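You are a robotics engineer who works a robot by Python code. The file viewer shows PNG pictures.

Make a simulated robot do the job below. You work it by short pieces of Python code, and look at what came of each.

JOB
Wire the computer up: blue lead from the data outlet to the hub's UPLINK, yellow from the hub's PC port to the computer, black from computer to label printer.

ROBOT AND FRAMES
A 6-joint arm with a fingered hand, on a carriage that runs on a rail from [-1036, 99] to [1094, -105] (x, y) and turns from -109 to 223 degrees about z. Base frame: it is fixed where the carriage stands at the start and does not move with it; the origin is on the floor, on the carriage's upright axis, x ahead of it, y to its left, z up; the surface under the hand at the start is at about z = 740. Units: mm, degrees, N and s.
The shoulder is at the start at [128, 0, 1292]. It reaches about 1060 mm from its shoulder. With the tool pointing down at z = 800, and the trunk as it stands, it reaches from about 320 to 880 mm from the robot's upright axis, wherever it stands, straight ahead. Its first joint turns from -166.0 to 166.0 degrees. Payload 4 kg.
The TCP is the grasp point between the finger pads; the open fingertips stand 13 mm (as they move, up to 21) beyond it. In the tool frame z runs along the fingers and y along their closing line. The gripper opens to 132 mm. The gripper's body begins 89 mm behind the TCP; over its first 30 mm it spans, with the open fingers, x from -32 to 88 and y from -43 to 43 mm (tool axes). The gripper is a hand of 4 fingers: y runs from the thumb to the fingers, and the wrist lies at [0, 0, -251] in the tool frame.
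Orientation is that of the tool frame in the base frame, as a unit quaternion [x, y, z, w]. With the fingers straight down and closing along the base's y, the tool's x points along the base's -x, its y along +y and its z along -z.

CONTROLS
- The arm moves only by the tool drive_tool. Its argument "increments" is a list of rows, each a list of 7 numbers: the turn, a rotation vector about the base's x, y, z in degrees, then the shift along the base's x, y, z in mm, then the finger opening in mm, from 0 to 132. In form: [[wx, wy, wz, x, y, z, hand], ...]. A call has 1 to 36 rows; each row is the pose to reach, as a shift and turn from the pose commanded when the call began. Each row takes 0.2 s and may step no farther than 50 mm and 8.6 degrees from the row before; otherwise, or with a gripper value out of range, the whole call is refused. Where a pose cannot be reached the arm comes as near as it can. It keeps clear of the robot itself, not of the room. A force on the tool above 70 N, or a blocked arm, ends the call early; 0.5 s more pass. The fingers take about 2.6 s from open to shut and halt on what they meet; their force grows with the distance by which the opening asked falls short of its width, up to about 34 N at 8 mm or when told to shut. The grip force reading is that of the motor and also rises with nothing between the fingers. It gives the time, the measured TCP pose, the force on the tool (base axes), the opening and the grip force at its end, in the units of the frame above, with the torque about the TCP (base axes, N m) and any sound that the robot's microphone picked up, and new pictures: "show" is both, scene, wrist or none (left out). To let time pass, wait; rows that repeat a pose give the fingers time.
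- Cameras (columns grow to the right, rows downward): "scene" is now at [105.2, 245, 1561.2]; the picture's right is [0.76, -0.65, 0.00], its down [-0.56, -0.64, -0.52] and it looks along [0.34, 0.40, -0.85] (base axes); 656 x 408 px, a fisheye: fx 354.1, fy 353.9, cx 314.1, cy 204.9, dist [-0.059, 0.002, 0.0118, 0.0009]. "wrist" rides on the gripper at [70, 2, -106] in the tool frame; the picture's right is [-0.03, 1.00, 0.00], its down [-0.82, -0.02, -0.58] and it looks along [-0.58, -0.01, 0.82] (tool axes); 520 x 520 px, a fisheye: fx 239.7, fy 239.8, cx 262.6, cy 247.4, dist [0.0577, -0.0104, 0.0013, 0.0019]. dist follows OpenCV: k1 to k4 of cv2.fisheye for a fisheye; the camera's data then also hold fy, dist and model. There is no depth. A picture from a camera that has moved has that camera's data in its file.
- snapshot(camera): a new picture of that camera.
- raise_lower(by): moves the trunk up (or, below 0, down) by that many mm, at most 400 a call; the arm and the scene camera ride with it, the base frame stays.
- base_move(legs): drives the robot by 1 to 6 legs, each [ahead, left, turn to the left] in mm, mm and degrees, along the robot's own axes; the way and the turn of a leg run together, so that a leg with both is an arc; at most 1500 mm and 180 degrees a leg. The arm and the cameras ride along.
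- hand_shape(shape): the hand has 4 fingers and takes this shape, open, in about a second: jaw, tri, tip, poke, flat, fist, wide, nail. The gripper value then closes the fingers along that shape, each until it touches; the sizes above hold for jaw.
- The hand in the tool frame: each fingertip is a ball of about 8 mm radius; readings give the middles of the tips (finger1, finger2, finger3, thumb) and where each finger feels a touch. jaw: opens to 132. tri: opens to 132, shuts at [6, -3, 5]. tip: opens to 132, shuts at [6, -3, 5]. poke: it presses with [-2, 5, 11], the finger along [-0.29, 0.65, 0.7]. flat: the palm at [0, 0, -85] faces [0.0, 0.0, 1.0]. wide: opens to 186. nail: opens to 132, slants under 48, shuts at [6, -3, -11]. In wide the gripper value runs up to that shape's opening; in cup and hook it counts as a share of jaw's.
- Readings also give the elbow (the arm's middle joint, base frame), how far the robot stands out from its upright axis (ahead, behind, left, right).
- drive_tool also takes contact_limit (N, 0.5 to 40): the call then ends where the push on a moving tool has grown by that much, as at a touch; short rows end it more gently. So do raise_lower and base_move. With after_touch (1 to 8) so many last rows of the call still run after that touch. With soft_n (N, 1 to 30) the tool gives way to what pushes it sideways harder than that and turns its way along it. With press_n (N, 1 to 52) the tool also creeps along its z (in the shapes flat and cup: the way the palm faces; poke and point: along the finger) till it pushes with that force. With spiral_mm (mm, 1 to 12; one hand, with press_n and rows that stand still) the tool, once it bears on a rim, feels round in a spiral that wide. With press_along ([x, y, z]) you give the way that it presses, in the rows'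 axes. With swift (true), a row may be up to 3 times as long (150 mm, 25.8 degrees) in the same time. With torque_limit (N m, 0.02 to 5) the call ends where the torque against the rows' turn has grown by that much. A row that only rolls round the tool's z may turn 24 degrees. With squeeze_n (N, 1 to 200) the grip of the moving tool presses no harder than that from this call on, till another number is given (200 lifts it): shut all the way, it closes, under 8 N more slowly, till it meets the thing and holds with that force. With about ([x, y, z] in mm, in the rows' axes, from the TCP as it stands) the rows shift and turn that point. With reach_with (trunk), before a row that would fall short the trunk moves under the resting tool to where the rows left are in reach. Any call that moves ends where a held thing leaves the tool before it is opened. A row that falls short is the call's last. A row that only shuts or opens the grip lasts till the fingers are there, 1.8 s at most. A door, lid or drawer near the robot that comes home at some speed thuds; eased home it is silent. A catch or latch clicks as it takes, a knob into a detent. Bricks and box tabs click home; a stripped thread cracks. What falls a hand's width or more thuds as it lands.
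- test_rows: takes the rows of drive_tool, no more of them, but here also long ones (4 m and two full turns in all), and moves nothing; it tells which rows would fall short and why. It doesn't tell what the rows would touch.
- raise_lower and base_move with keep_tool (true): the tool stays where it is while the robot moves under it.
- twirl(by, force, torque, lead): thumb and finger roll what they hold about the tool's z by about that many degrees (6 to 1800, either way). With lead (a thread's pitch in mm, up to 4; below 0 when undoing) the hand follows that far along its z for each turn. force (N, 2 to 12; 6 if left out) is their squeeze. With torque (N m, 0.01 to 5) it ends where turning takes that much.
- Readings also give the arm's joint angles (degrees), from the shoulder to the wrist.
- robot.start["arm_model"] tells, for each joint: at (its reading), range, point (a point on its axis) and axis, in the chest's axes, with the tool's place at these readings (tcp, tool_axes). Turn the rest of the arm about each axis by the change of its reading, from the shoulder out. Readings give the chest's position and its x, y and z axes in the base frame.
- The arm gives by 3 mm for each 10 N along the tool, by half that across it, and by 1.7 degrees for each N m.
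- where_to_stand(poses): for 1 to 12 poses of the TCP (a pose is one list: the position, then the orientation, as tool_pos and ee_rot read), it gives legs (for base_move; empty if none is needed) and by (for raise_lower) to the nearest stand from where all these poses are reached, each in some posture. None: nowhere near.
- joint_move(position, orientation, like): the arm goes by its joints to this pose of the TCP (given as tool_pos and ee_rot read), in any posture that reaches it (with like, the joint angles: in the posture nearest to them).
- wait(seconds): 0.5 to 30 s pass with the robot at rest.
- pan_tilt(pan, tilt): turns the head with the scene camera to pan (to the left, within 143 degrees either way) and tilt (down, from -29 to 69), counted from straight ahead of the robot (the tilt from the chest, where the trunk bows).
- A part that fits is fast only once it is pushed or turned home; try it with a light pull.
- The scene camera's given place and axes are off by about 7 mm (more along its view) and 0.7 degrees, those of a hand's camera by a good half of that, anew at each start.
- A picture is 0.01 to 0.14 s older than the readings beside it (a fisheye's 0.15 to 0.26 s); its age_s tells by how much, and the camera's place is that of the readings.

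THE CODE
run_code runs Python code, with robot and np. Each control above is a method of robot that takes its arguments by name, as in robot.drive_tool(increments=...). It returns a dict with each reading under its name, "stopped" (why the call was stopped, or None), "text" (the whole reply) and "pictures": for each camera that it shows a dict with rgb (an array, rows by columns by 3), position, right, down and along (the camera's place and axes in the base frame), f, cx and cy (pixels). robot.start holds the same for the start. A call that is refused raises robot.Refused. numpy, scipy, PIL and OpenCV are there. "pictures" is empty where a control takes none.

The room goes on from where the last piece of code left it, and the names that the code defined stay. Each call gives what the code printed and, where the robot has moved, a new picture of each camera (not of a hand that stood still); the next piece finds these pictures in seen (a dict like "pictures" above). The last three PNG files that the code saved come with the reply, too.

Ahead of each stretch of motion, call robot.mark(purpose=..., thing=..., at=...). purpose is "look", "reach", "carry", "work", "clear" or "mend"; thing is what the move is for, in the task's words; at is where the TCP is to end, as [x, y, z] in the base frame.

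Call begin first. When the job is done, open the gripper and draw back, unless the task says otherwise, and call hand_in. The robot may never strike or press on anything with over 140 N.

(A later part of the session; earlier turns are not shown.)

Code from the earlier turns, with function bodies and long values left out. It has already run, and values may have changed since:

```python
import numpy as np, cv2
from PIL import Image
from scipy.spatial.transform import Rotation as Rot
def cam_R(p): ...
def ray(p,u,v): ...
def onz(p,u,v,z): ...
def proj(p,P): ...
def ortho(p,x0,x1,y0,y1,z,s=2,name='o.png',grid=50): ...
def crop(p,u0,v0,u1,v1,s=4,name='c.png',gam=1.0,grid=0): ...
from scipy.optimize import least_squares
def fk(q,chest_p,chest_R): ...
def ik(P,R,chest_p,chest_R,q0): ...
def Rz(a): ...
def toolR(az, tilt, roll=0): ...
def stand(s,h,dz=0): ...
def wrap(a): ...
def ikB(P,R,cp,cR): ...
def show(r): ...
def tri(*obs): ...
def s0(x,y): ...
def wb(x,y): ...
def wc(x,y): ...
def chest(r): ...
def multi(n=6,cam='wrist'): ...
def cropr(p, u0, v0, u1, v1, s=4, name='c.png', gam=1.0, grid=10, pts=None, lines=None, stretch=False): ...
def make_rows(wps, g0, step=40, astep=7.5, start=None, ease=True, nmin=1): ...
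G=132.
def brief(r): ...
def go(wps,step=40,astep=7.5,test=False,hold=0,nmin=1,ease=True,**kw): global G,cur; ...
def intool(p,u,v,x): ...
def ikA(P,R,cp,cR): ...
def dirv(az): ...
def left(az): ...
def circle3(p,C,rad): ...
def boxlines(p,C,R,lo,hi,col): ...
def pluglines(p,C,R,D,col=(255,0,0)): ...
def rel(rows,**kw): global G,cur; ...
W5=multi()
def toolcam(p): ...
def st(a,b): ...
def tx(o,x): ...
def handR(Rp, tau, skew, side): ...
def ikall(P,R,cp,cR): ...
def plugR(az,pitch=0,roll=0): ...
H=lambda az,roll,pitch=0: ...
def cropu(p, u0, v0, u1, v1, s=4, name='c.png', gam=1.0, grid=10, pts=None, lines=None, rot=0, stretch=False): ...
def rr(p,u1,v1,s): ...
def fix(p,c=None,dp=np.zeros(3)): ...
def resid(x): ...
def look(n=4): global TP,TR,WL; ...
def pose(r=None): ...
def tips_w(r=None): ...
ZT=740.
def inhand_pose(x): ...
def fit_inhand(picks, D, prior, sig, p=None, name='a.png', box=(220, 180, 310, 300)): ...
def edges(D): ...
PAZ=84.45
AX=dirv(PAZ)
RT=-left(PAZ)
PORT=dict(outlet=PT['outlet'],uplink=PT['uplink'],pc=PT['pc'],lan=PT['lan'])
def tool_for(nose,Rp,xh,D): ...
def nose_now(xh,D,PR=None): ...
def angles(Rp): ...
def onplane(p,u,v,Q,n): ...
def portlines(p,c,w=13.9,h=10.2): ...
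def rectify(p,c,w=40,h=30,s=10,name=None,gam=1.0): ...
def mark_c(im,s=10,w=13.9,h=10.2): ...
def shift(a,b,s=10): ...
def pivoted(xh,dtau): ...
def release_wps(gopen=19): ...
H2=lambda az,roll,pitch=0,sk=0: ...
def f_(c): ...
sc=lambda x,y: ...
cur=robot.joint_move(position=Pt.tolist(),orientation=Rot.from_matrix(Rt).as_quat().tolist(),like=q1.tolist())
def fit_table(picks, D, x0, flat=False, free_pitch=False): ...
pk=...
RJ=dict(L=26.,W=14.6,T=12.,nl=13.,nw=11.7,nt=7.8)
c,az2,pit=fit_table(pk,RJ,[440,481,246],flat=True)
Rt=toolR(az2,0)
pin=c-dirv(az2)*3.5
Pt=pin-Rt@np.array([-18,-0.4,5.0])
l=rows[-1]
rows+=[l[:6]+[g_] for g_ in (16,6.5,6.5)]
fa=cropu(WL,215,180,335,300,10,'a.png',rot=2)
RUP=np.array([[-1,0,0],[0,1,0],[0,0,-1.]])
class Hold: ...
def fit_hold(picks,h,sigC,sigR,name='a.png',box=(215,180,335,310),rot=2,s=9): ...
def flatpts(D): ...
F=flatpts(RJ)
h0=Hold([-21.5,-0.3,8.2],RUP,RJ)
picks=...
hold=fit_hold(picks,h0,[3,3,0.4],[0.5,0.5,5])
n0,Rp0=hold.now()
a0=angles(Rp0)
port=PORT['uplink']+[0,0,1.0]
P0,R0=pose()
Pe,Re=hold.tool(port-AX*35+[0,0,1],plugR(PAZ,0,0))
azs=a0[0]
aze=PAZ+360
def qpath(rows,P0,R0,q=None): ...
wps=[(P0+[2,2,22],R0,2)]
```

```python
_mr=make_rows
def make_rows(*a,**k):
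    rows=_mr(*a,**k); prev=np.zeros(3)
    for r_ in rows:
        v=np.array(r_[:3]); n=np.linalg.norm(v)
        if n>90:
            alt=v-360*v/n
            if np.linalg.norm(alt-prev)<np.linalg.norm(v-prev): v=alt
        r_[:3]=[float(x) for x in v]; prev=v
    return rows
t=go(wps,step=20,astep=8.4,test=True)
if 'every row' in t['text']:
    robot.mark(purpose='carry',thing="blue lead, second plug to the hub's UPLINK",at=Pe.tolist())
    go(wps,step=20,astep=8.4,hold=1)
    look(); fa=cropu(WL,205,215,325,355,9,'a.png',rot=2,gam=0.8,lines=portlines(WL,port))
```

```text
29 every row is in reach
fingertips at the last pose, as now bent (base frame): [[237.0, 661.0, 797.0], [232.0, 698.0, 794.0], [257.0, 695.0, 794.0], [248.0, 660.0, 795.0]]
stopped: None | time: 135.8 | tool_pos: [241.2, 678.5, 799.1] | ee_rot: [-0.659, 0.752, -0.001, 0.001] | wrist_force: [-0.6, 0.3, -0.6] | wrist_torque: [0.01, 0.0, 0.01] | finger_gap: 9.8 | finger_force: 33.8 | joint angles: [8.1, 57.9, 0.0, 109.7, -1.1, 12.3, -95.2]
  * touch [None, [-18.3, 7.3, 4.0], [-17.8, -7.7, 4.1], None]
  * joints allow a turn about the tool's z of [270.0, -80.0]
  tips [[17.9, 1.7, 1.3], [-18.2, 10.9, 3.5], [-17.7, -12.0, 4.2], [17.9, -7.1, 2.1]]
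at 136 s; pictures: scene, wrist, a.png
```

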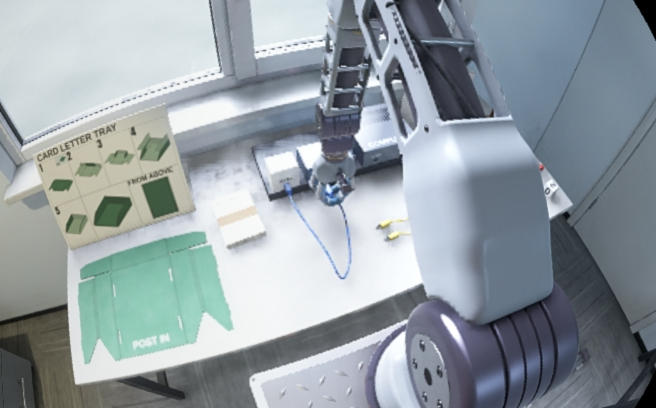

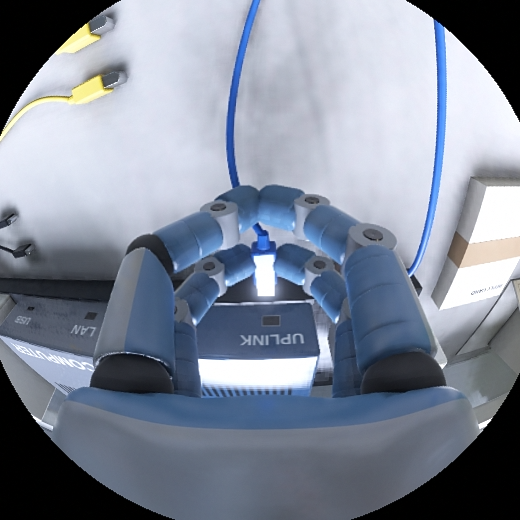

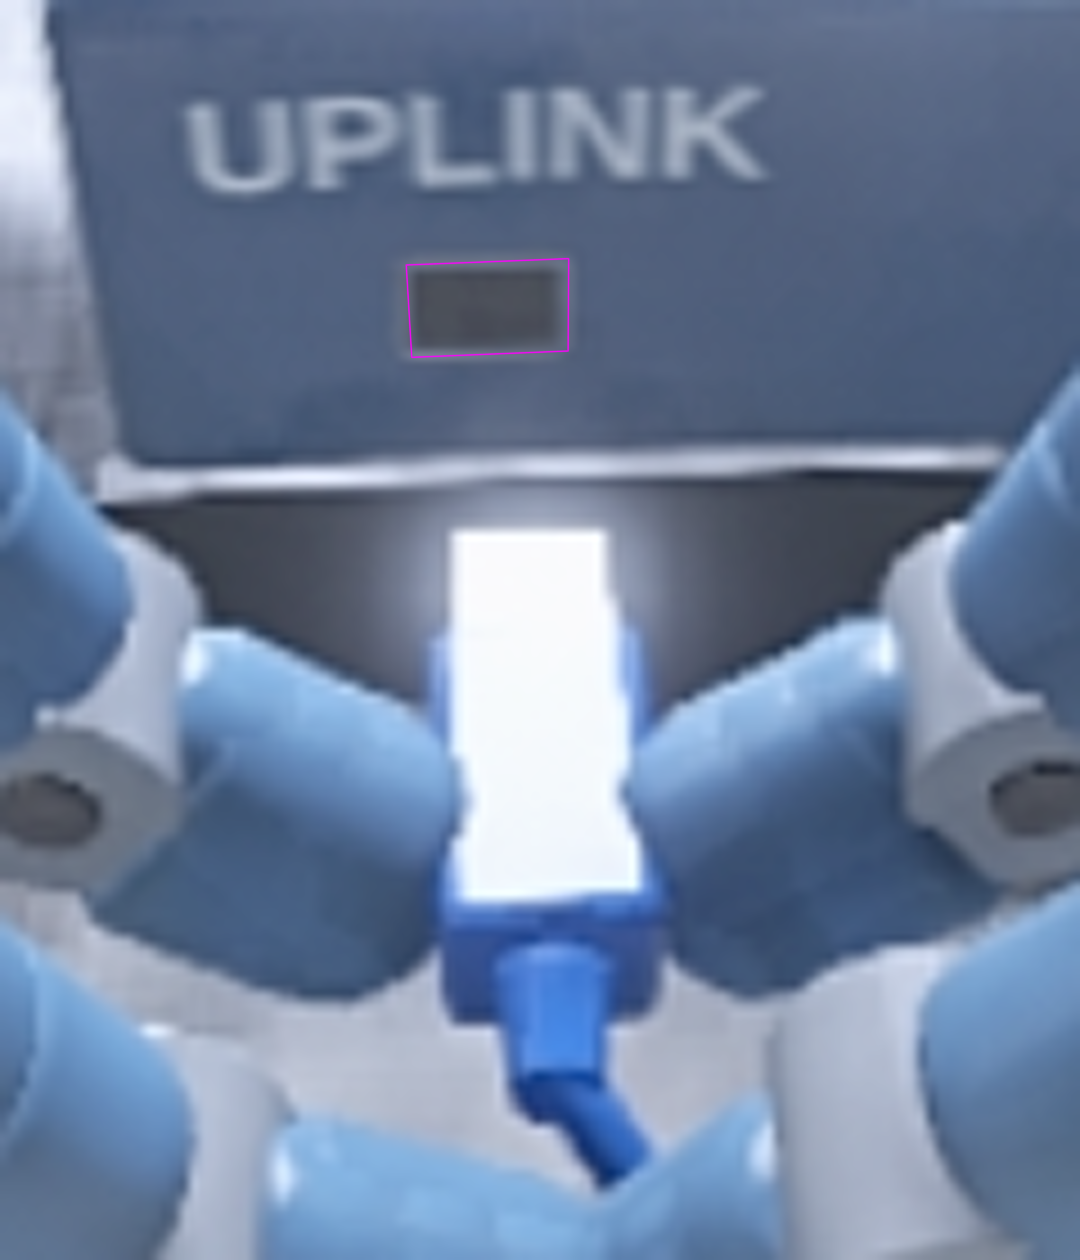

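```python
picks=[(F['FL'],fa(429,632)),(F['FR'],fa(641,624)),(F['RL'],fa(437,920)),(F['RR'],fa(667,907)),(F['BL'],fa(447,1021)),(F['NL'],fa(451,532)),(F['NR'],fa(607,529))]
hold2=fit_hold(picks,hold,[1,1,0.4],[1,2,3],name='b.png'); print(hold2.C)
pm=onplane(*fa(486,308),PORT['uplink'],AX); print(pm)
n,Rn=hold2.now(); print(n,angles(Rn),(n-pm)@RT,(n-pm)@AX,(n-pm)[2])
```

```text
hold fit [-0.77 -0.13  0.03  0.21  1.35 -0.29] res [-0.3  1.4  0.4  1.1  0.7  0.2 -0.3 -0.8 -0.5 -1.  -0.4 -0.7  0.4 -0.4 -0.8 -0.1  0.1  0.2  0.7 -0.1]
[-23.41  -0.05   8.42]
[249.9  761.48 789.36]
[248.71 727.56 791.24] [83.72 -1.64  0.1 ] 2.0929846149013325 -33.88111275908045 1.8748754760854354
at 140 s; pictures: b.png
```

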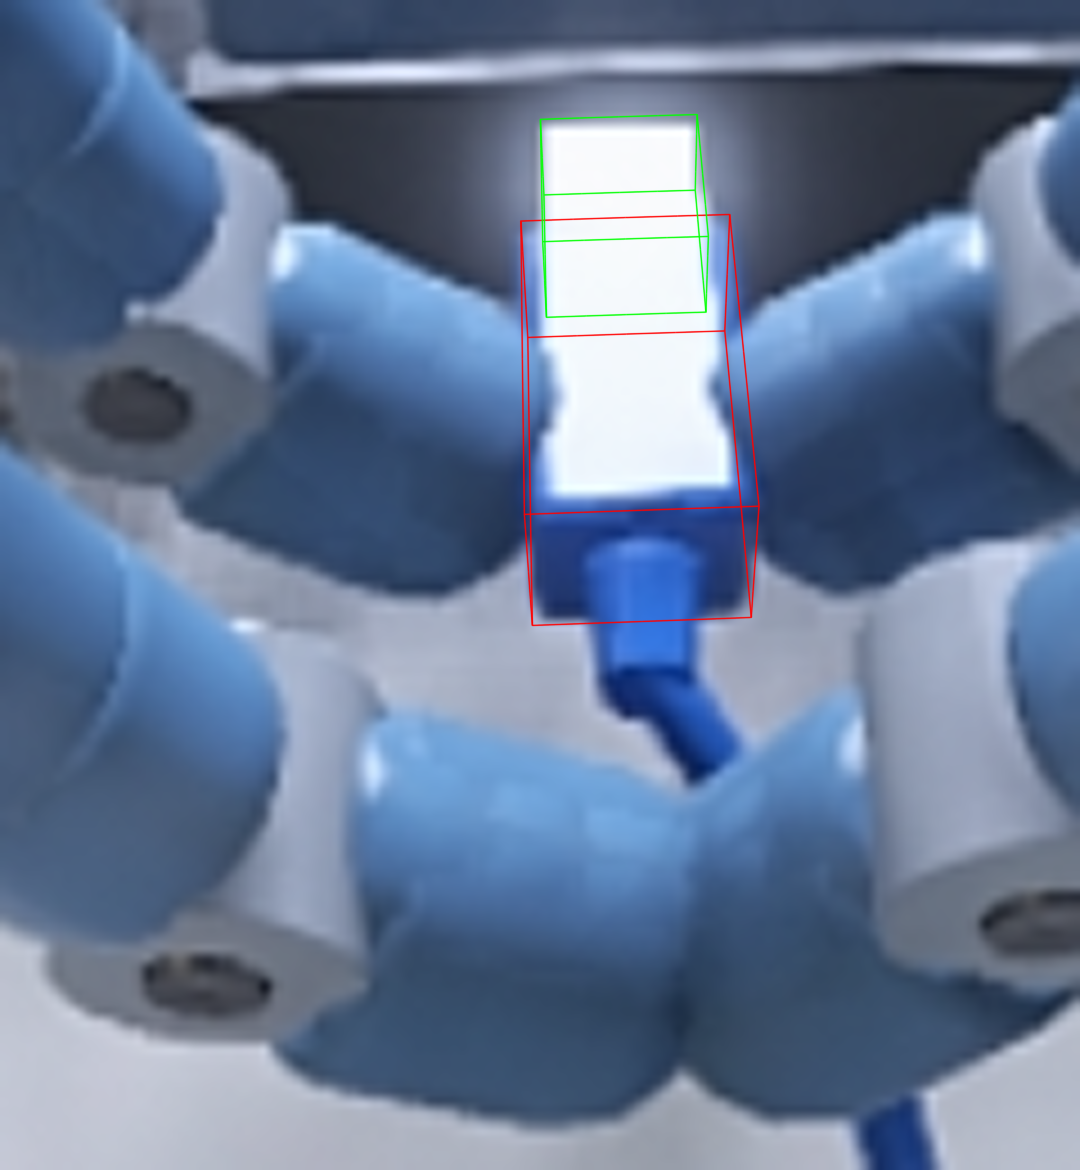

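```python
hold=Hold((hold.C+hold2.C)/2,hold2.R@Rot.from_euler('y',-1.2,degrees=True).as_matrix(),RJ)
Rp=plugR(PAZ,0,0)
wps=[(*hold.tool(pm-AX*18,Rp),2),(*hold.tool(pm-AX*4,Rp),2)]
go(wps,step=9,hold=2)
look(); fa=cropu(WL,225,255,305,345,13,'a.png',rot=2,gam=0.8,lines=portlines(WL,pm))
n,Rn=hold.now(); print(n,angles(Rn),(n-pm)@RT,(n-pm)@AX,(n-pm)[2])
```

```text
stopped: None | time: 144.5 | tool_pos: [243.2, 711.2, 796.1] | ee_rot: [-0.665, 0.747, -0.001, 0.004] | wrist_force: [0.4, -0.4, -0.3] | wrist_torque: [-0.01, 0.0, 0.01] | finger_gap: 9.8 | finger_force: 34.0 | joint angles: [7.4, 59.6, 0.0, 104.2, -1.2, 15.7, -95.4]
  * mean force [-0.16, 0.06, -0.08]
  * touch [None, [-18.7, 6.9, 4.2], [-17.9, -8.5, 4.2], None]
  * joints allow a turn about the tool's z of [270.0, -70.0]
  tips [[17.9, 1.7, 1.3], [-18.2, 10.9, 3.5], [-17.7, -12.0, 4.2], [17.9, -7.1, 2.1]]
[248.56 758.12 788.08] [ 84.82  -0.07 359.91] -1.0081167457804885 -3.4749695108931857 -1.282726927658473
at 146 s; pictures: scene, wrist, a.png
```

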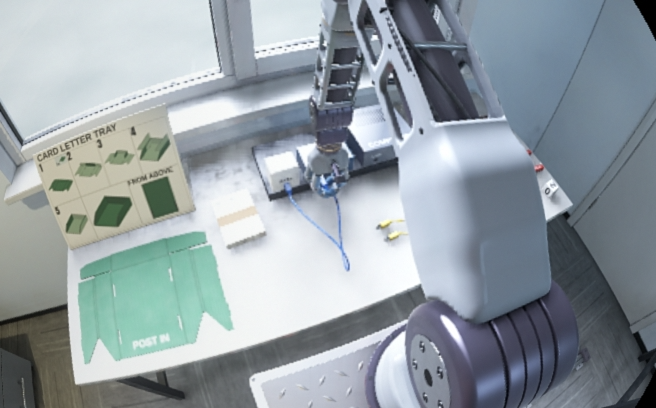

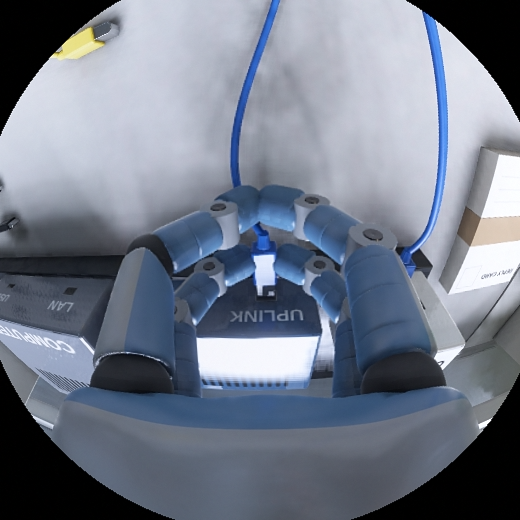

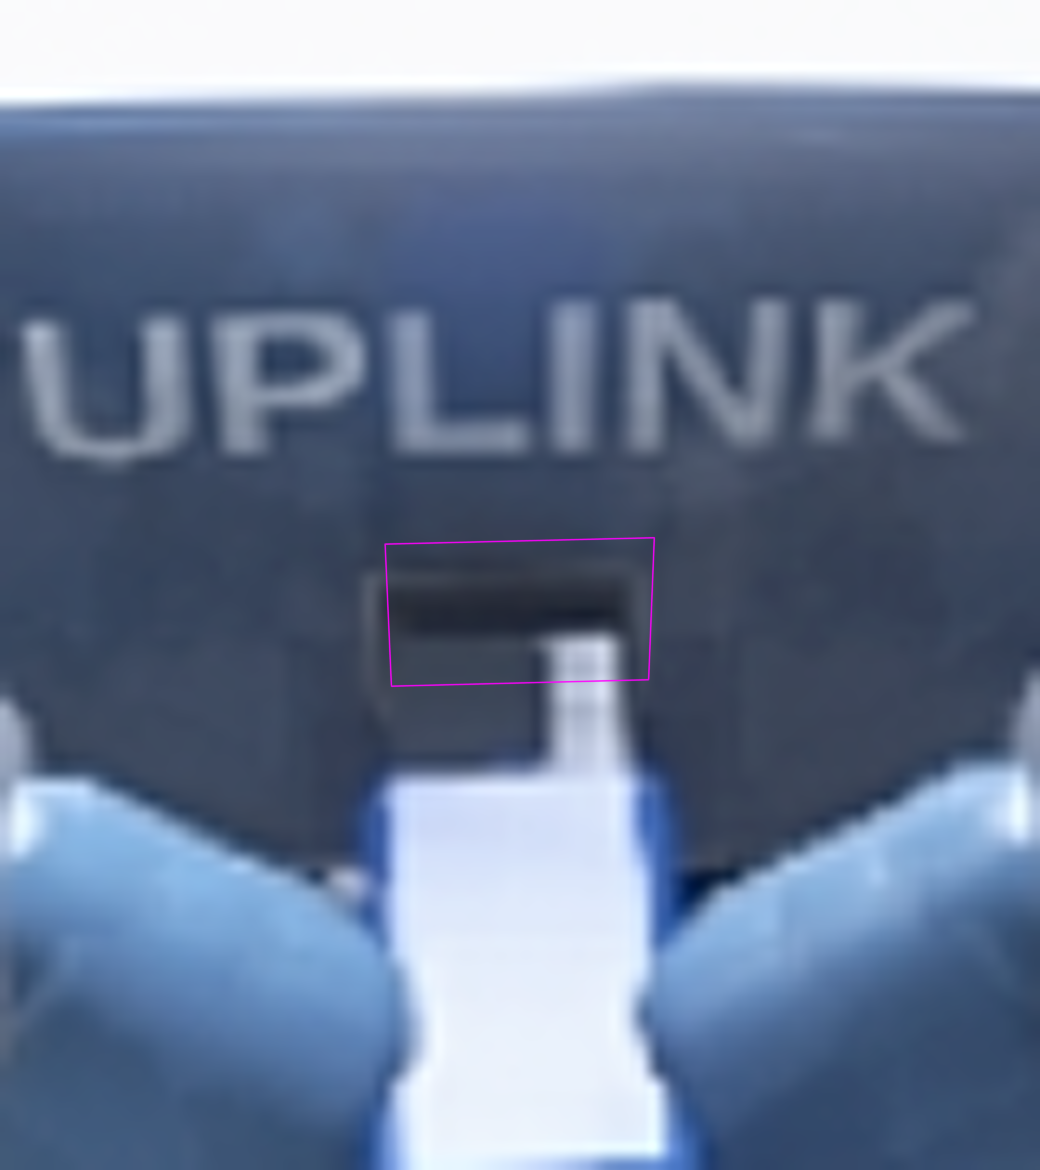

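```python
robot.mark(purpose='work',thing="blue plug into the hub's UPLINK",at=(TP+AX*17).tolist())
def push(dist,limit,corr=np.zeros(3),step=1.3):
    n_=int(np.ceil(dist/step)); return rel([[0,0,0,*(corr*min(1,i/2)+AX*dist*i/n_),G] for i in range(1,n_+1)],contact_limit=limit)
push(23,14,np.array([0,0,-0.2]))
look(); fa=cropu(WL,225,225,305,325,12,'a.png',rot=2,gam=0.8)
n,Rn=hold.now(); print(n,angles(Rn),(n-pm)@RT,(n-pm)@AX,(n-pm)[2])
```

```text
stopped: stopped in row 16: the force on the tool changed by as much as was asked; the commanded pose now lies on the row's line, as far along as the tool got | time: 149.6 | tool_pos: [243.9, 723.9, 795.0] | ee_rot: [-0.664, 0.748, 0.002, 0.008] | wrist_force: [1.4, 5.1, 0.5] | wrist_torque: [0.02, -0.02, -0.03] | finger_gap: 9.8 | finger_force: 33.5 | joint angles: [7.2, 60.3, 0.0, 101.9, -1.1, 17.1, -95.2]
  * touch [None, [-18.2, 7.0, 3.6], [-18.1, -8.2, 4.4], None]
  * joints allow a turn about the tool's z of [270.0, -70.0]
  * heard snap
  * stopped in row 16 the force on the tool changed by as much as was asked; the commanded pose now lies on the row's line, as far along as the tool got
  tips [[17.9, 1.7, 1.3], [-18.2, 10.9, 3.5], [-17.7, -12.0, 4.2], [17.9, -7.1, 2.1]]
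[250.66 772.64 788.95] [ 84.85   0.24 359.81] -0.32582030937004325 11.174775358061154 -0.4151490327740248
at 151 s; pictures: scene, wrist, a.png
```

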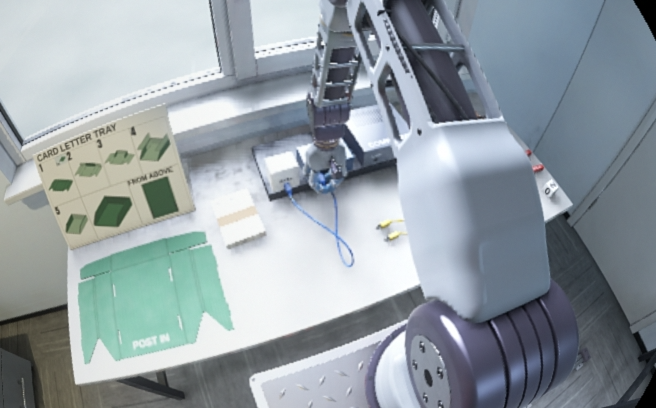

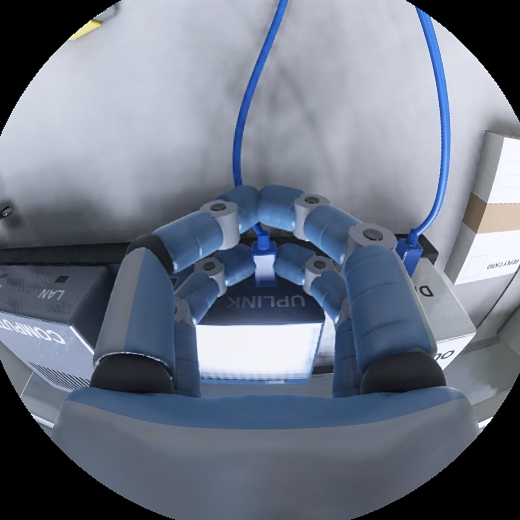

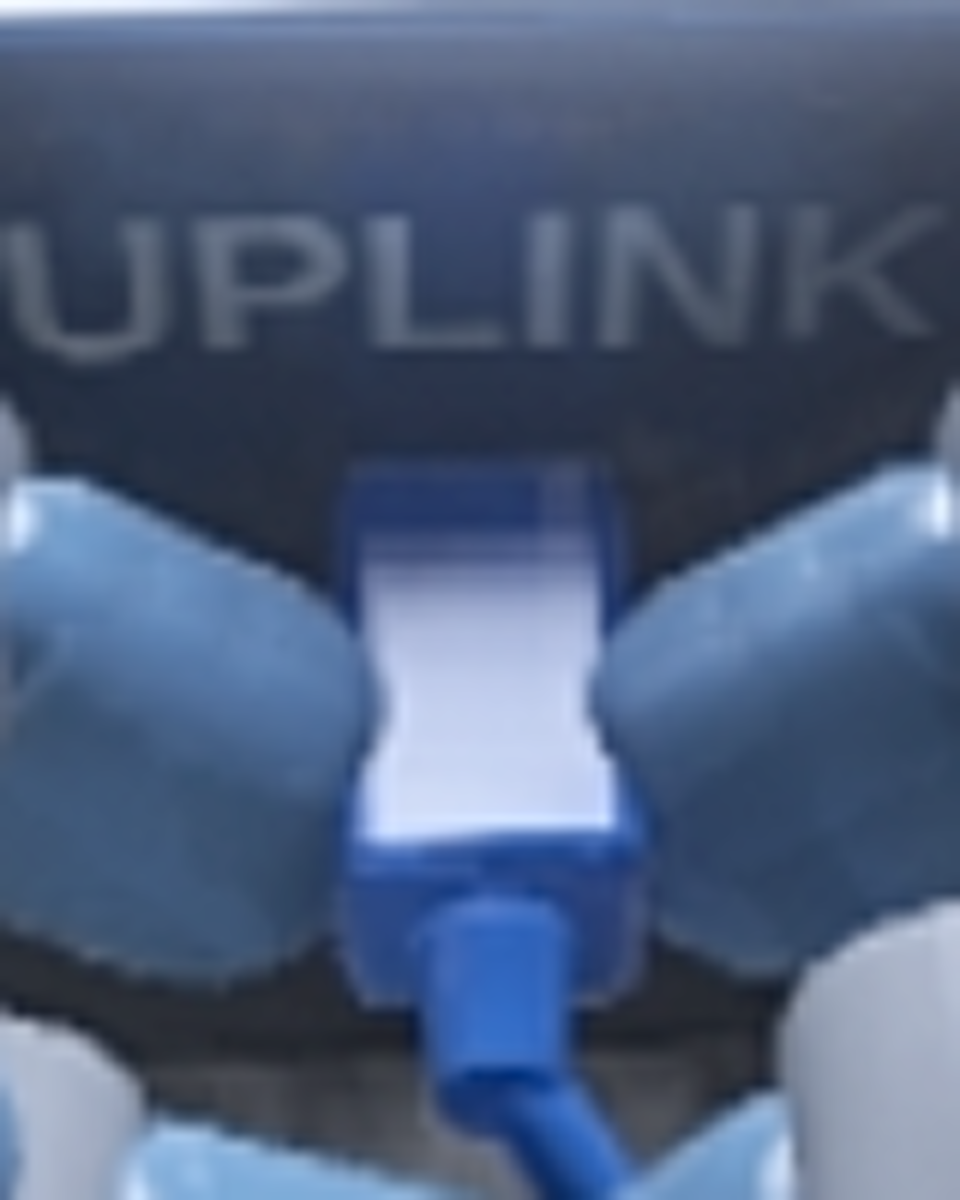

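```python
def release_up(target,gopen=24,via=None):
    P,R=pose()
    rows=[[0,0,0,*(AX*1.2),14],[0,0,0,*(AX*1.2),gopen],[0,0,0,*(AX*0.2+[0,0,9]),gopen]]
    wp=[(P-AX*6+[0,0,28],R,gopen)]+(via or [])+[target]
    more=make_rows(wp,gopen,step=30,astep=7,start=(P,R),ease=False)
    rows+=[r_ for i,r_ in enumerate(more) if i>0 or r_[5]>14]; rows.append(rows[-1])
    rows=[[float(x) for x in r_] for r_ in rows]
    t=robot.test_rows(increments=rows)['text']; print(t[:200])
    if 'every row' in t: return rel(rows)
robot.mark(purpose='clear',thing="blue plug in the hub's UPLINK",at=[355,632,865])
release_up(([355,632,865],toolR(125,0),23.4))
robot.mark(purpose='reach',thing='yellow lead, first plug',at=[355,632,865])
cur=robot.base_move(legs=[[0,-585,0]],keep_tool=True); brief(cur); print(cur['robot x, y, heading'],cur['chest position'])
```

```text
every row is in reach
fingertips at the last pose, as now bent (base frame): [[363.0, 614.0, 862.0], [335.0, 638.0, 859.0], [354.0, 651.0, 859.0], [370.0, 619.0, 861.0]]
stopped: None | time: 154.2 | tool_pos: [352.8, 628.8, 862.4] | ee_rot: [0.888, -0.46, 0.0, 0.001] | wrist_force: [-0.3, 0.0, -0.1] | wrist_torque: [0.0, 0.01, -0.03] | finger_gap: 24.1 | finger_force: 0.0 | joint angles: [22.4, 49.4, 0.0, 113.9, 0.1, 16.8, -153.5]
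  * joints allow a turn about the tool's z of [320.0, -20.0]
  tips [[17.6, 19.5, 4.3], [-18.8, 20.7, 5.1], [-18.2, -20.5, 4.6], [17.9, -20.0, 4.9]]
stopped: None | time: 166.3 | tool_pos: [364.9, 631.6, 863.6] | ee_rot: [0.885, -0.465, 0.0, 0.001] | wrist_force: [-0.4, 0.6, -0.1] | wrist_torque: [0.01, -0.01, 0.01] | finger_gap: 24.1 | finger_force: 0.1 | joint angles: [-41.1, 56.7, 0.0, 92.4, 0.1, 31.0, -89.8]
  tips [[17.6, 19.5, 4.3], [-18.8, 20.7, 5.1], [-18.2, -20.5, 4.6], [17.9, -20.0, 4.9]]
[686.0, -66.7, 83.8] [709.6, 137.0, 1216.8]
at 166 s; pictures: scene, wrist
```

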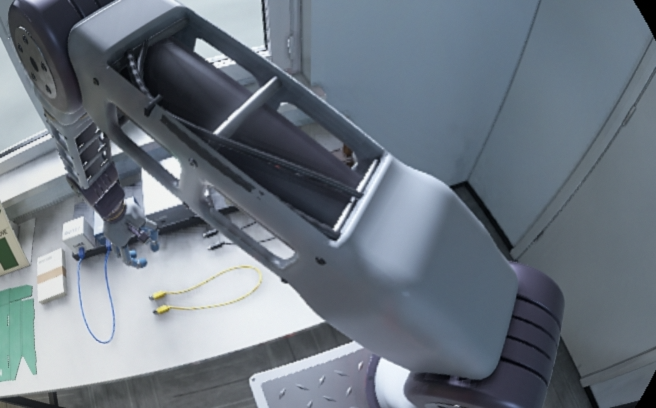

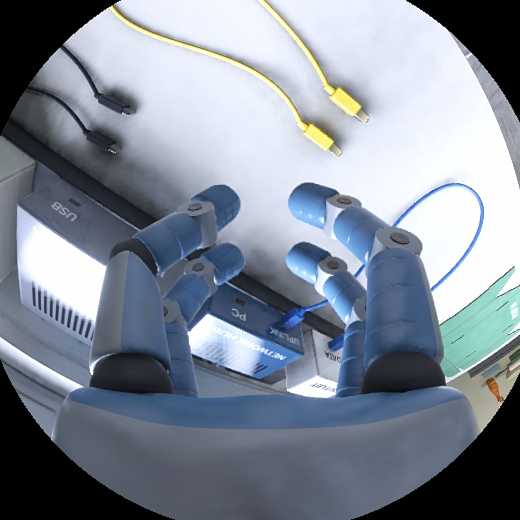

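```python
look(); W11=WL
L=pluglines(WL,np.array([345.5,533.6,747.3]),plugR(180,0,90),RJ)+pluglines(WL,np.array([345.5,574.1,747.3]),plugR(180,0,90),RJ)
cropu(WL,285,70,385,170,11,'a.png',rot=2,lines=L)
f11k=cropu(WL,55,80,150,225,9,'b.png',rot=2,gam=0.7)
```

```text
at 166 s; pictures: a.png, b.png
```

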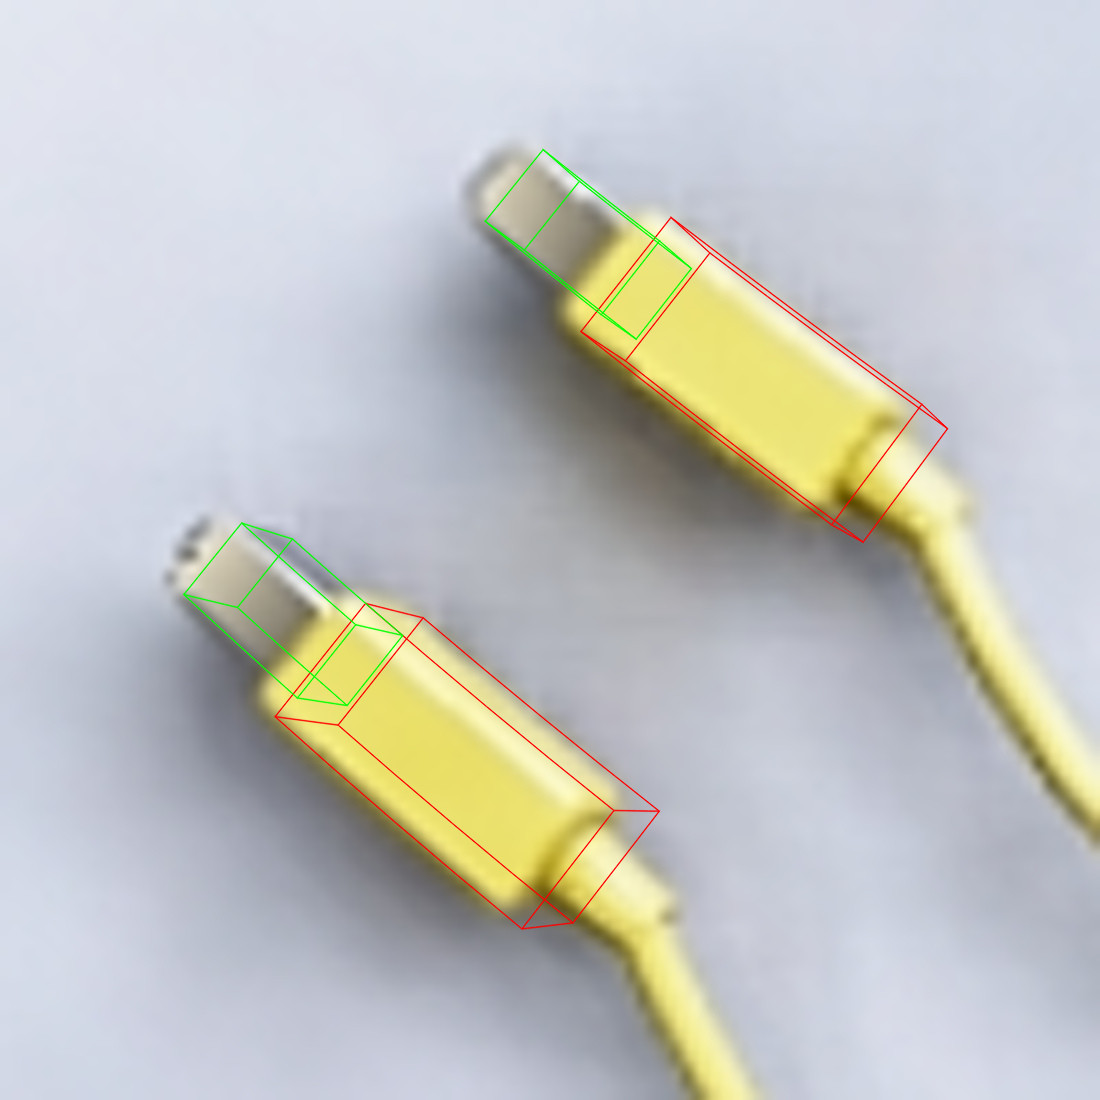

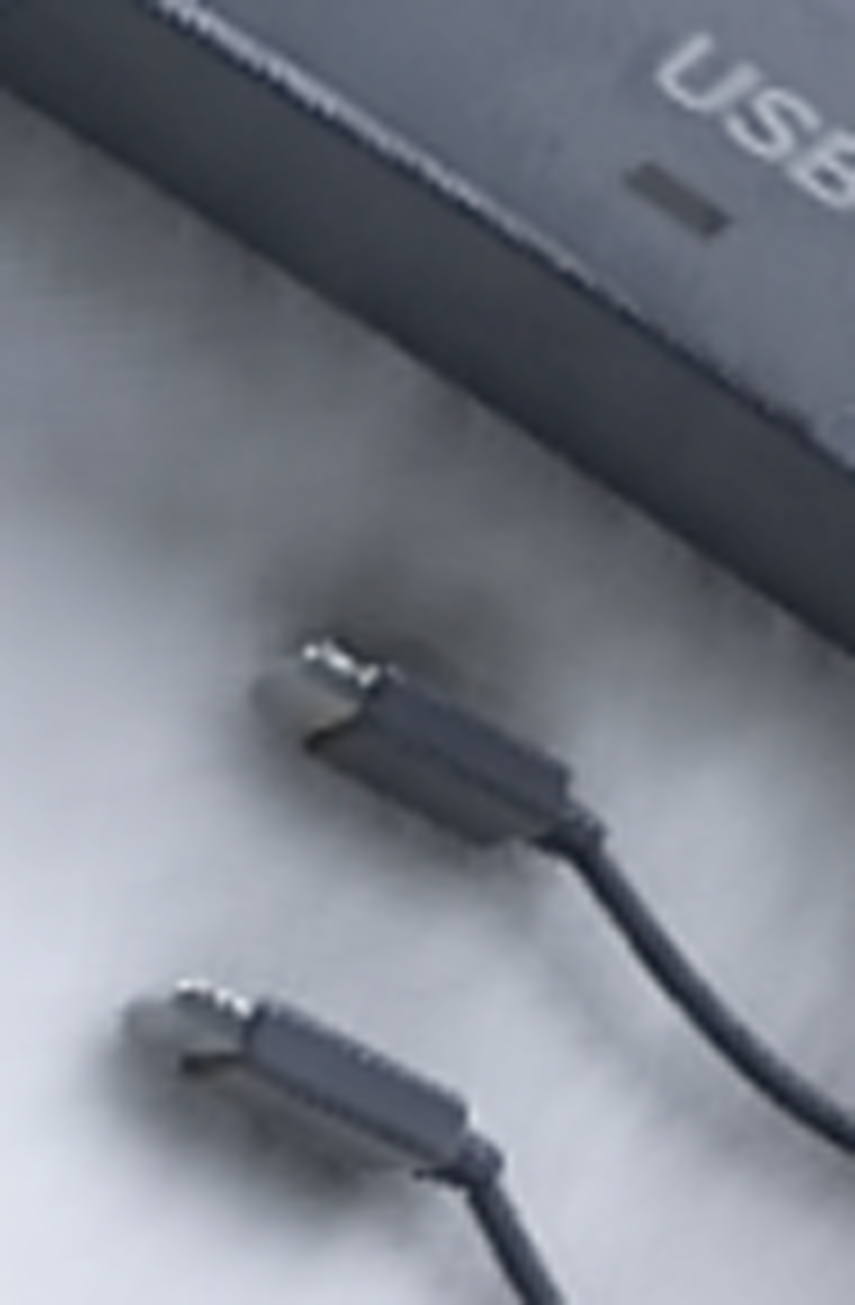

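```python
yA=np.array([343.2,533.5,747.3]); yB=np.array([343.2,574.0,747.3]); az=180.
Rt=toolR(az,0); Pt=np.array([360.7,556.2,768.1])
robot.mark(purpose='reach',thing='yellow lead, first plug',at=Pt.tolist())
go([(Pt+[0,6,35],toolR(170,0),23.4),(Pt+[0,0,7],Rt,23.4)],step=22,astep=7,hold=2)
look(); L=[(circle3(WL,t,8.4),(255,0,255)) for t in tips_w()]+pluglines(WL,yA,plugR(az,0,90),RJ)+pluglines(WL,yB,plugR(az,0,90),RJ)
fa=cropu(WL,205,190,325,290,10,'a.png',rot=2,lines=L); print(TP,tips_w())
```

```text
stopped: None | time: 168.8 | tool_pos: [362.5, 558.3, 773.4] | ee_rot: [1.0, 0.002, 0.001, 0.0] | wrist_force: [0.5, -0.6, -0.4] | wrist_torque: [-0.04, 0.0, 0.02] | finger_gap: 24.1 | finger_force: 0.2 | joint angles: [-45.9, 63.3, 0.0, 99.6, -0.2, 17.1, -140.4]
  * mean force [-0.21, 0.19, -0.06]
  * joints allow a turn about the tool's z of [310.0, -30.0]
  tips [[17.6, 19.5, 4.3], [-18.8, 20.7, 5.1], [-18.2, -20.5, 4.6], [17.9, -20.0, 4.9]]
[360.85 557.64 773.17] [[378.51 538.2  768.85]
 [342.12 536.89 768.02]
 [342.59 578.09 768.59]
 [378.69 577.7  768.3 ]]
at 169 s; pictures: scene, wrist, a.png
```

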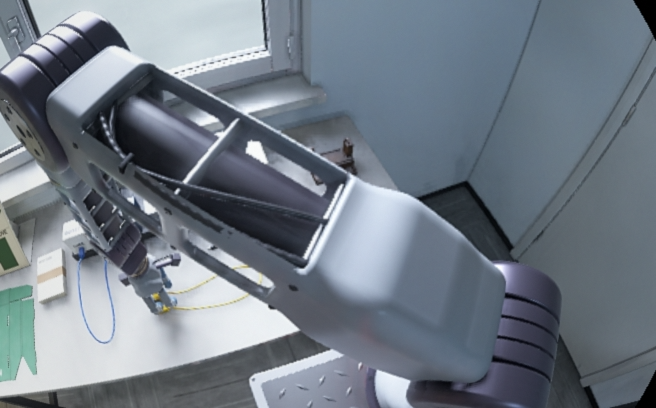

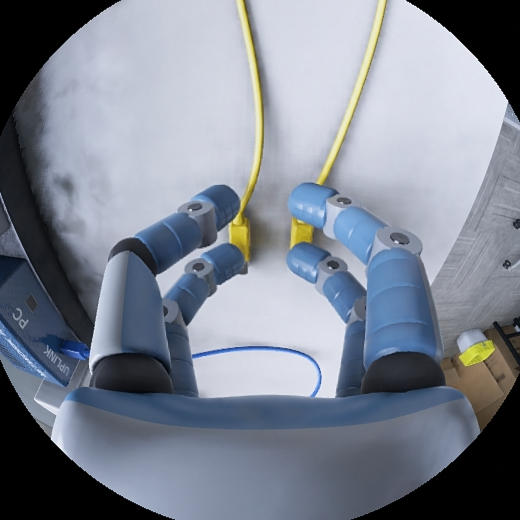

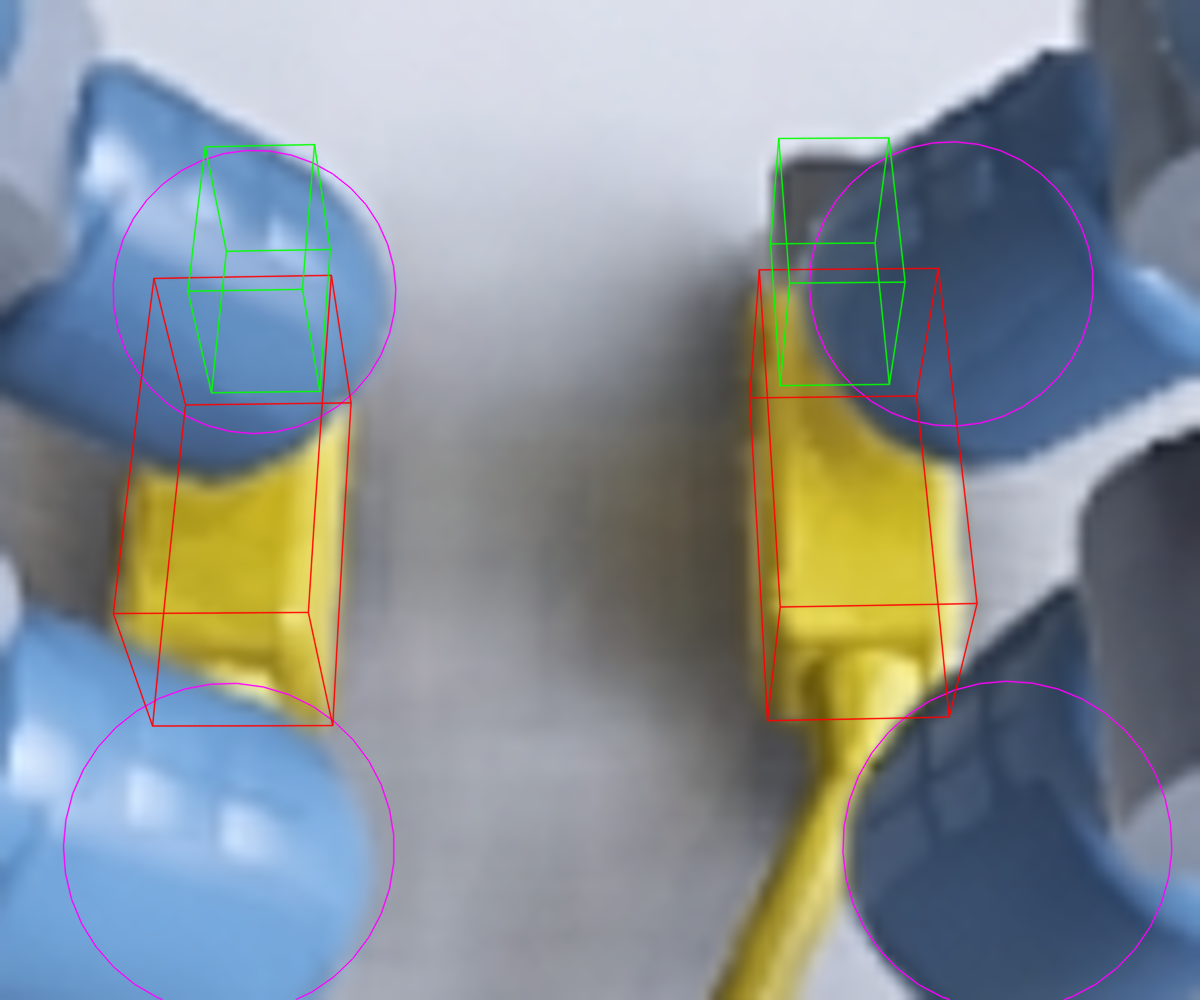

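```python
robot.mark(purpose='work',thing='yellow plugs: roll them flat',at=(Pt+[0,27,-9]).tolist())
rel([[0,0,0,0.3,-0.5,-2,G],[0,0,0,0.6,-0.9,-3.8,G]]+[[0,0,0,0.6,-0.9,-3.8-0.8*i,G] for i in range(1,8)],contact_limit=2.5)
Lf=np.array([0,1.,0])
pre=-2.4
arc=[(0,pre/2),(0,pre)]+[(y_,pre+z_) for y_,z_ in ((2,0.3),(5,0.6),(8,0.6),(11,0.3),(13,-0.9),(15.5,-2.4),(18.5,-4.0),(22,-5.4),(25,-6.4),(27,-7))]
if cur['stopped']:
    rel([[0,0,0,*(Lf*y_)[:2],z_,G] for y_,z_ in arc])
look(); fa=cropu(WL,215,180,365,300,8,'a.png',rot=2); print(TP)
```

```text
stopped: stopped in row 7: the force on the tool changed by as much as was asked; the commanded pose now lies on the row's line, as far along as the tool got | time: 170.6 | tool_pos: [361.5, 555.6, 768.1] | ee_rot: [1.0, 0.001, 0.001, 0.0] | wrist_force: [-0.8, -0.4, -0.1] | wrist_torque: [0.03, -0.01, 0.01] | finger_gap: 24.1 | finger_force: 0.1 | joint angles: [-46.0, 63.8, 0.0, 99.5, -0.2, 16.8, -140.2]
  * joints allow a turn about the tool's z of [310.0, -30.0]
  * stopped in row 7 the force on the tool changed by as much as was asked; the commanded pose now lies on the row's line, as far along as the tool got
  tips [[17.6, 19.5, 4.3], [-18.8, 20.7, 5.1], [-18.2, -20.5, 4.6], [17.9, -20.0, 4.9]]
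stopped: None | time: 173.4 | tool_pos: [361.9, 582.0, 760.0] | ee_rot: [1.0, 0.001, 0.001, 0.0] | wrist_force: [-0.6, -0.2, -0.2] | wrist_torque: [0.0, -0.01, 0.02] | finger_gap: 24.1 | finger_force: 0.1 | joint angles: [-44.3, 66.1, 0.0, 94.7, -0.2, 19.2, -141.9]
  * joints allow a turn about the tool's z of [310.0, -30.0]
  tips [[17.6, 19.5, 4.3], [-18.8, 20.7, 5.1], [-18.2, -20.5, 4.6], [17.9, -20.0, 4.9]]
[361.72 582.57 758.88]
at 173 s; pictures: scene, wrist, a.png
```

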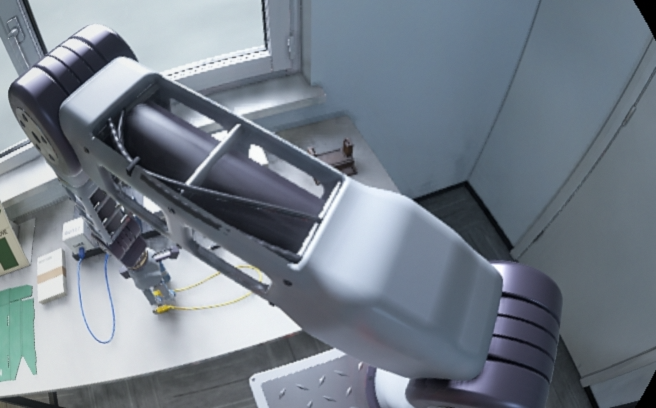

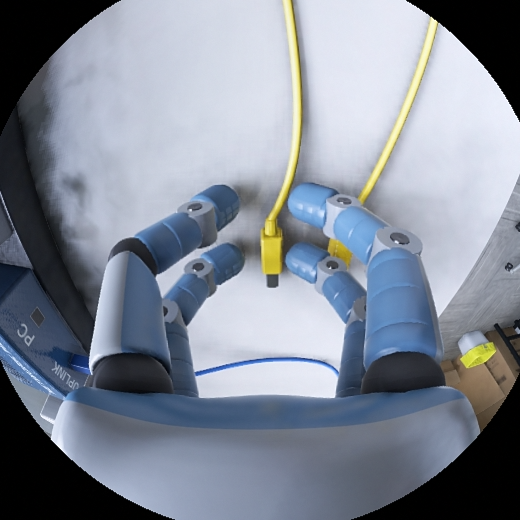

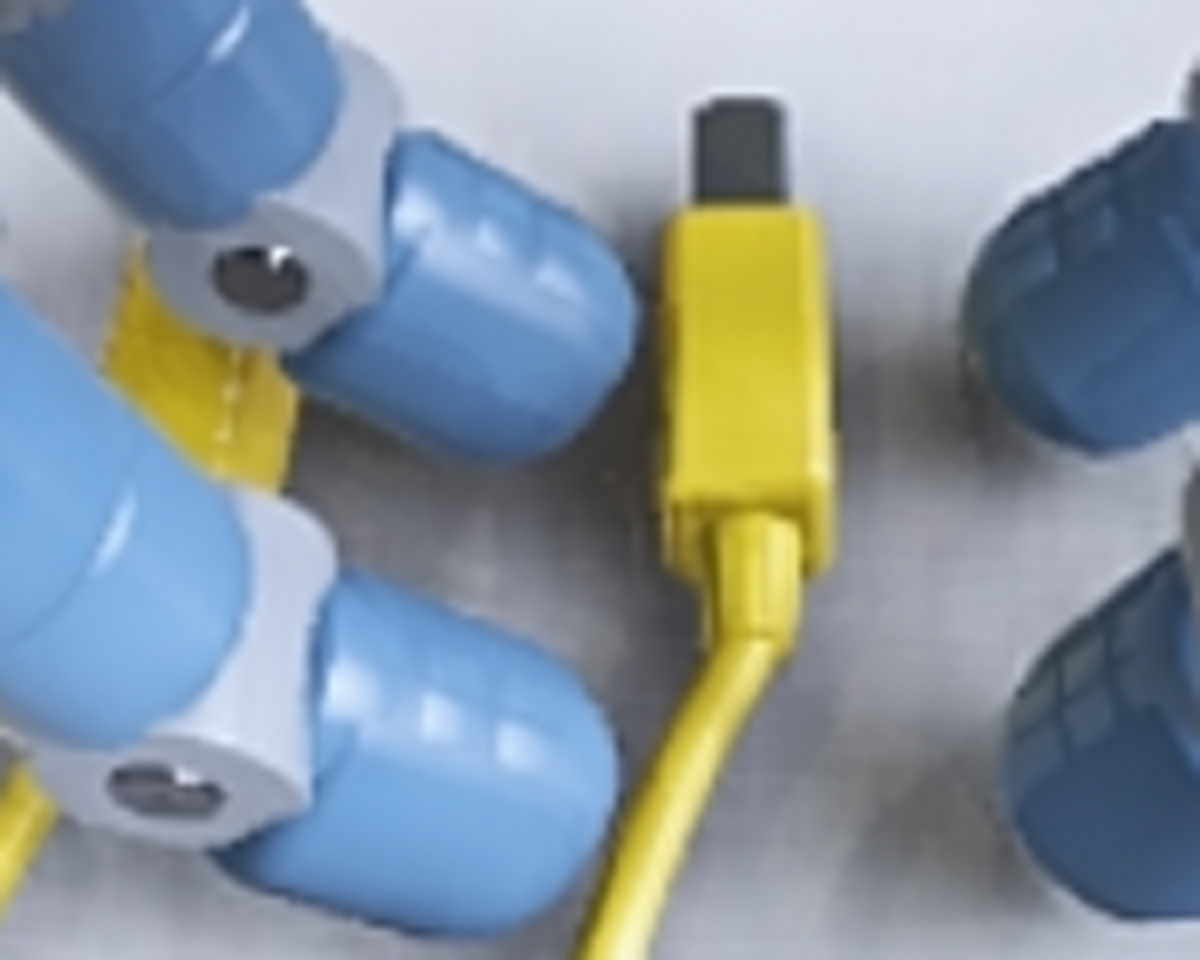

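```python
pk=[((1,-1,1),fa(667,209)),((1,1,1),fa(824,203)),((-1,-1,1),fa(664,502)),((-1,1,1),fa(836,495)),((-1,-1,-1),fa(668,580))]
yB,azB,_=fit_table(pk,RJ,[343,577,180])
L=pluglines(WL,yB,plugR(azB,0,90),RJ)
a=cropu(WL,300,215,380,285,9,'a.png',rot=2,lines=pluglines(WL,np.array([344,534,747.3]),plugR(180,0,90),RJ))
im1=np.array(Image.open('a.png'))
a=cropu(WL,300,215,380,285,9,'a.png',rot=2,lines=pluglines(WL,np.array([344,534,746]),plugR(180,0,0),RJ))
Image.fromarray(np.hstack([im1,np.array(Image.open('a.png'))])).save('a.png')
S=multi(4,'scene'); crop(S,130,270,210,330,12,'b.png',grid=0);
```

```text
table fit [346.38 578.44 180.31  -0.04   0.08] [-0.3  0.6 -0.2 -0.1  1.   2.   0.3  1.2 -1.  -3.8 -0.2  0.4]
at 173 s; pictures: a.png, b.png
```

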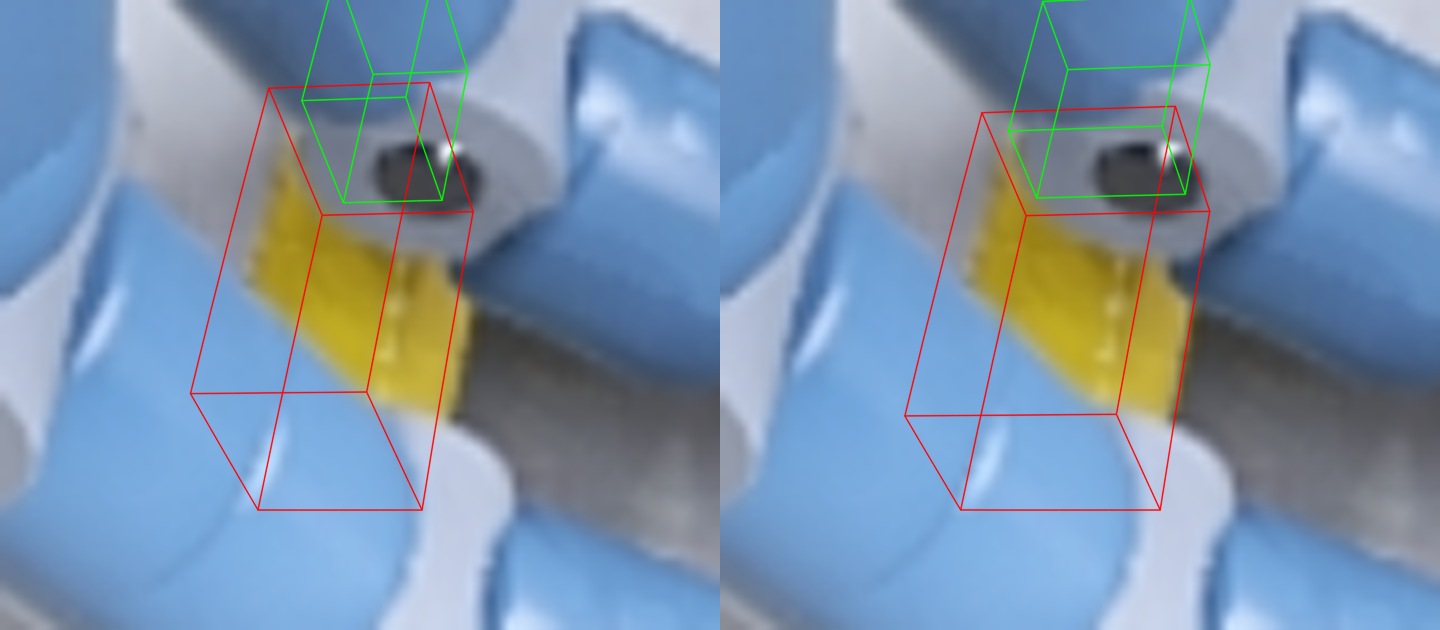

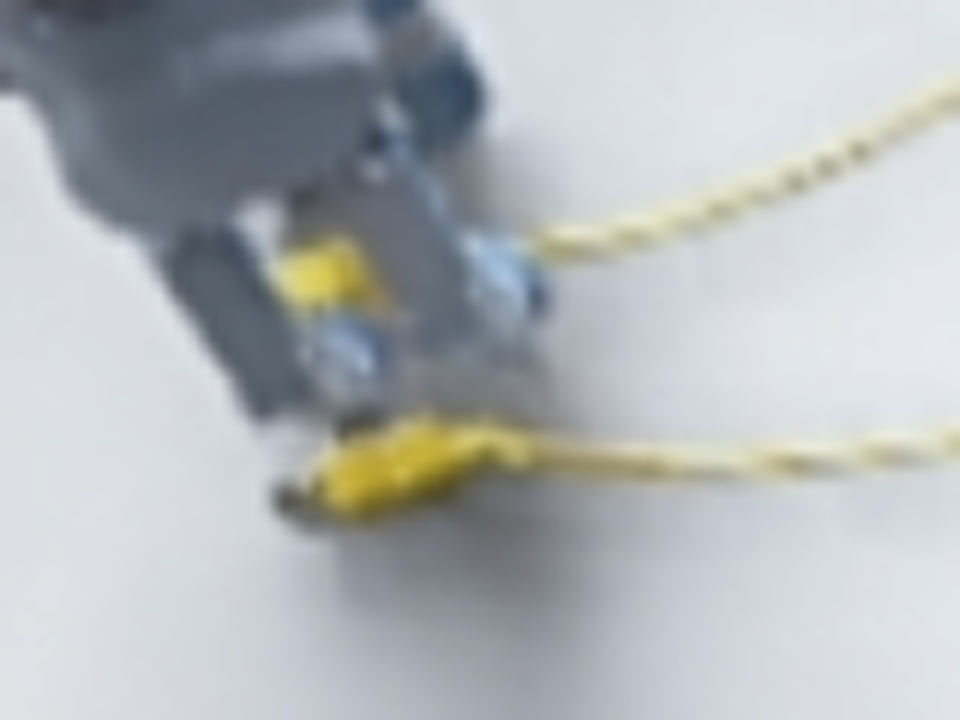

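```python
P,R=pose(); Rt=toolR(180,0)
Pt=np.array([yB[0]+18-0.5,yB[1]+2.6-9.6,768.1])
robot.mark(purpose='mend',thing='yellow plug: roll it flat again',at=Pt.tolist())
rows=make_rows([(P+[0,-1.5,13],Rt,23.4),(Pt+[0,0,5],Rt,2.5)],G,step=7,ease=False); rows+=[rows[-1]]*2
rel(rows)
look(); L=[(circle3(WL,t,8.4),(255,0,255)) for t in tips_w()]+pluglines(WL,yB,plugR(azB,0,90),RJ)
fa=cropu(WL,205,180,365,290,8,'a.png',rot=2,lines=L); print(TP,tips_w())
```

```text
stopped: None | time: 175.0 | tool_pos: [364.2, 570.9, 774.1] | ee_rot: [1.0, 0.001, 0.001, 0.0] | wrist_force: [0.4, -0.5, 0.2] | wrist_torque: [0.01, -0.02, 0.02] | finger_gap: 0.0 | finger_force: 14.8 | joint angles: [-44.8, 63.7, 0.0, 97.8, -0.2, 18.5, -141.4]
  * mean force [0.2, -0.43, -0.24]
  * joints allow a turn about the tool's z of [310.0, -30.0]
  tips [[17.9, 8.3, 5.3], [-18.4, 6.6, 5.2], [-18.2, -6.4, 6.1], [18.4, -6.9, 5.5]]
[363.47 572.2  773.99] [[381.39 563.94 768.71]
 [345.09 565.58 768.75]
 [345.26 578.58 767.88]
 [381.86 579.14 768.54]]
at 175 s; pictures: scene, wrist, a.png
```

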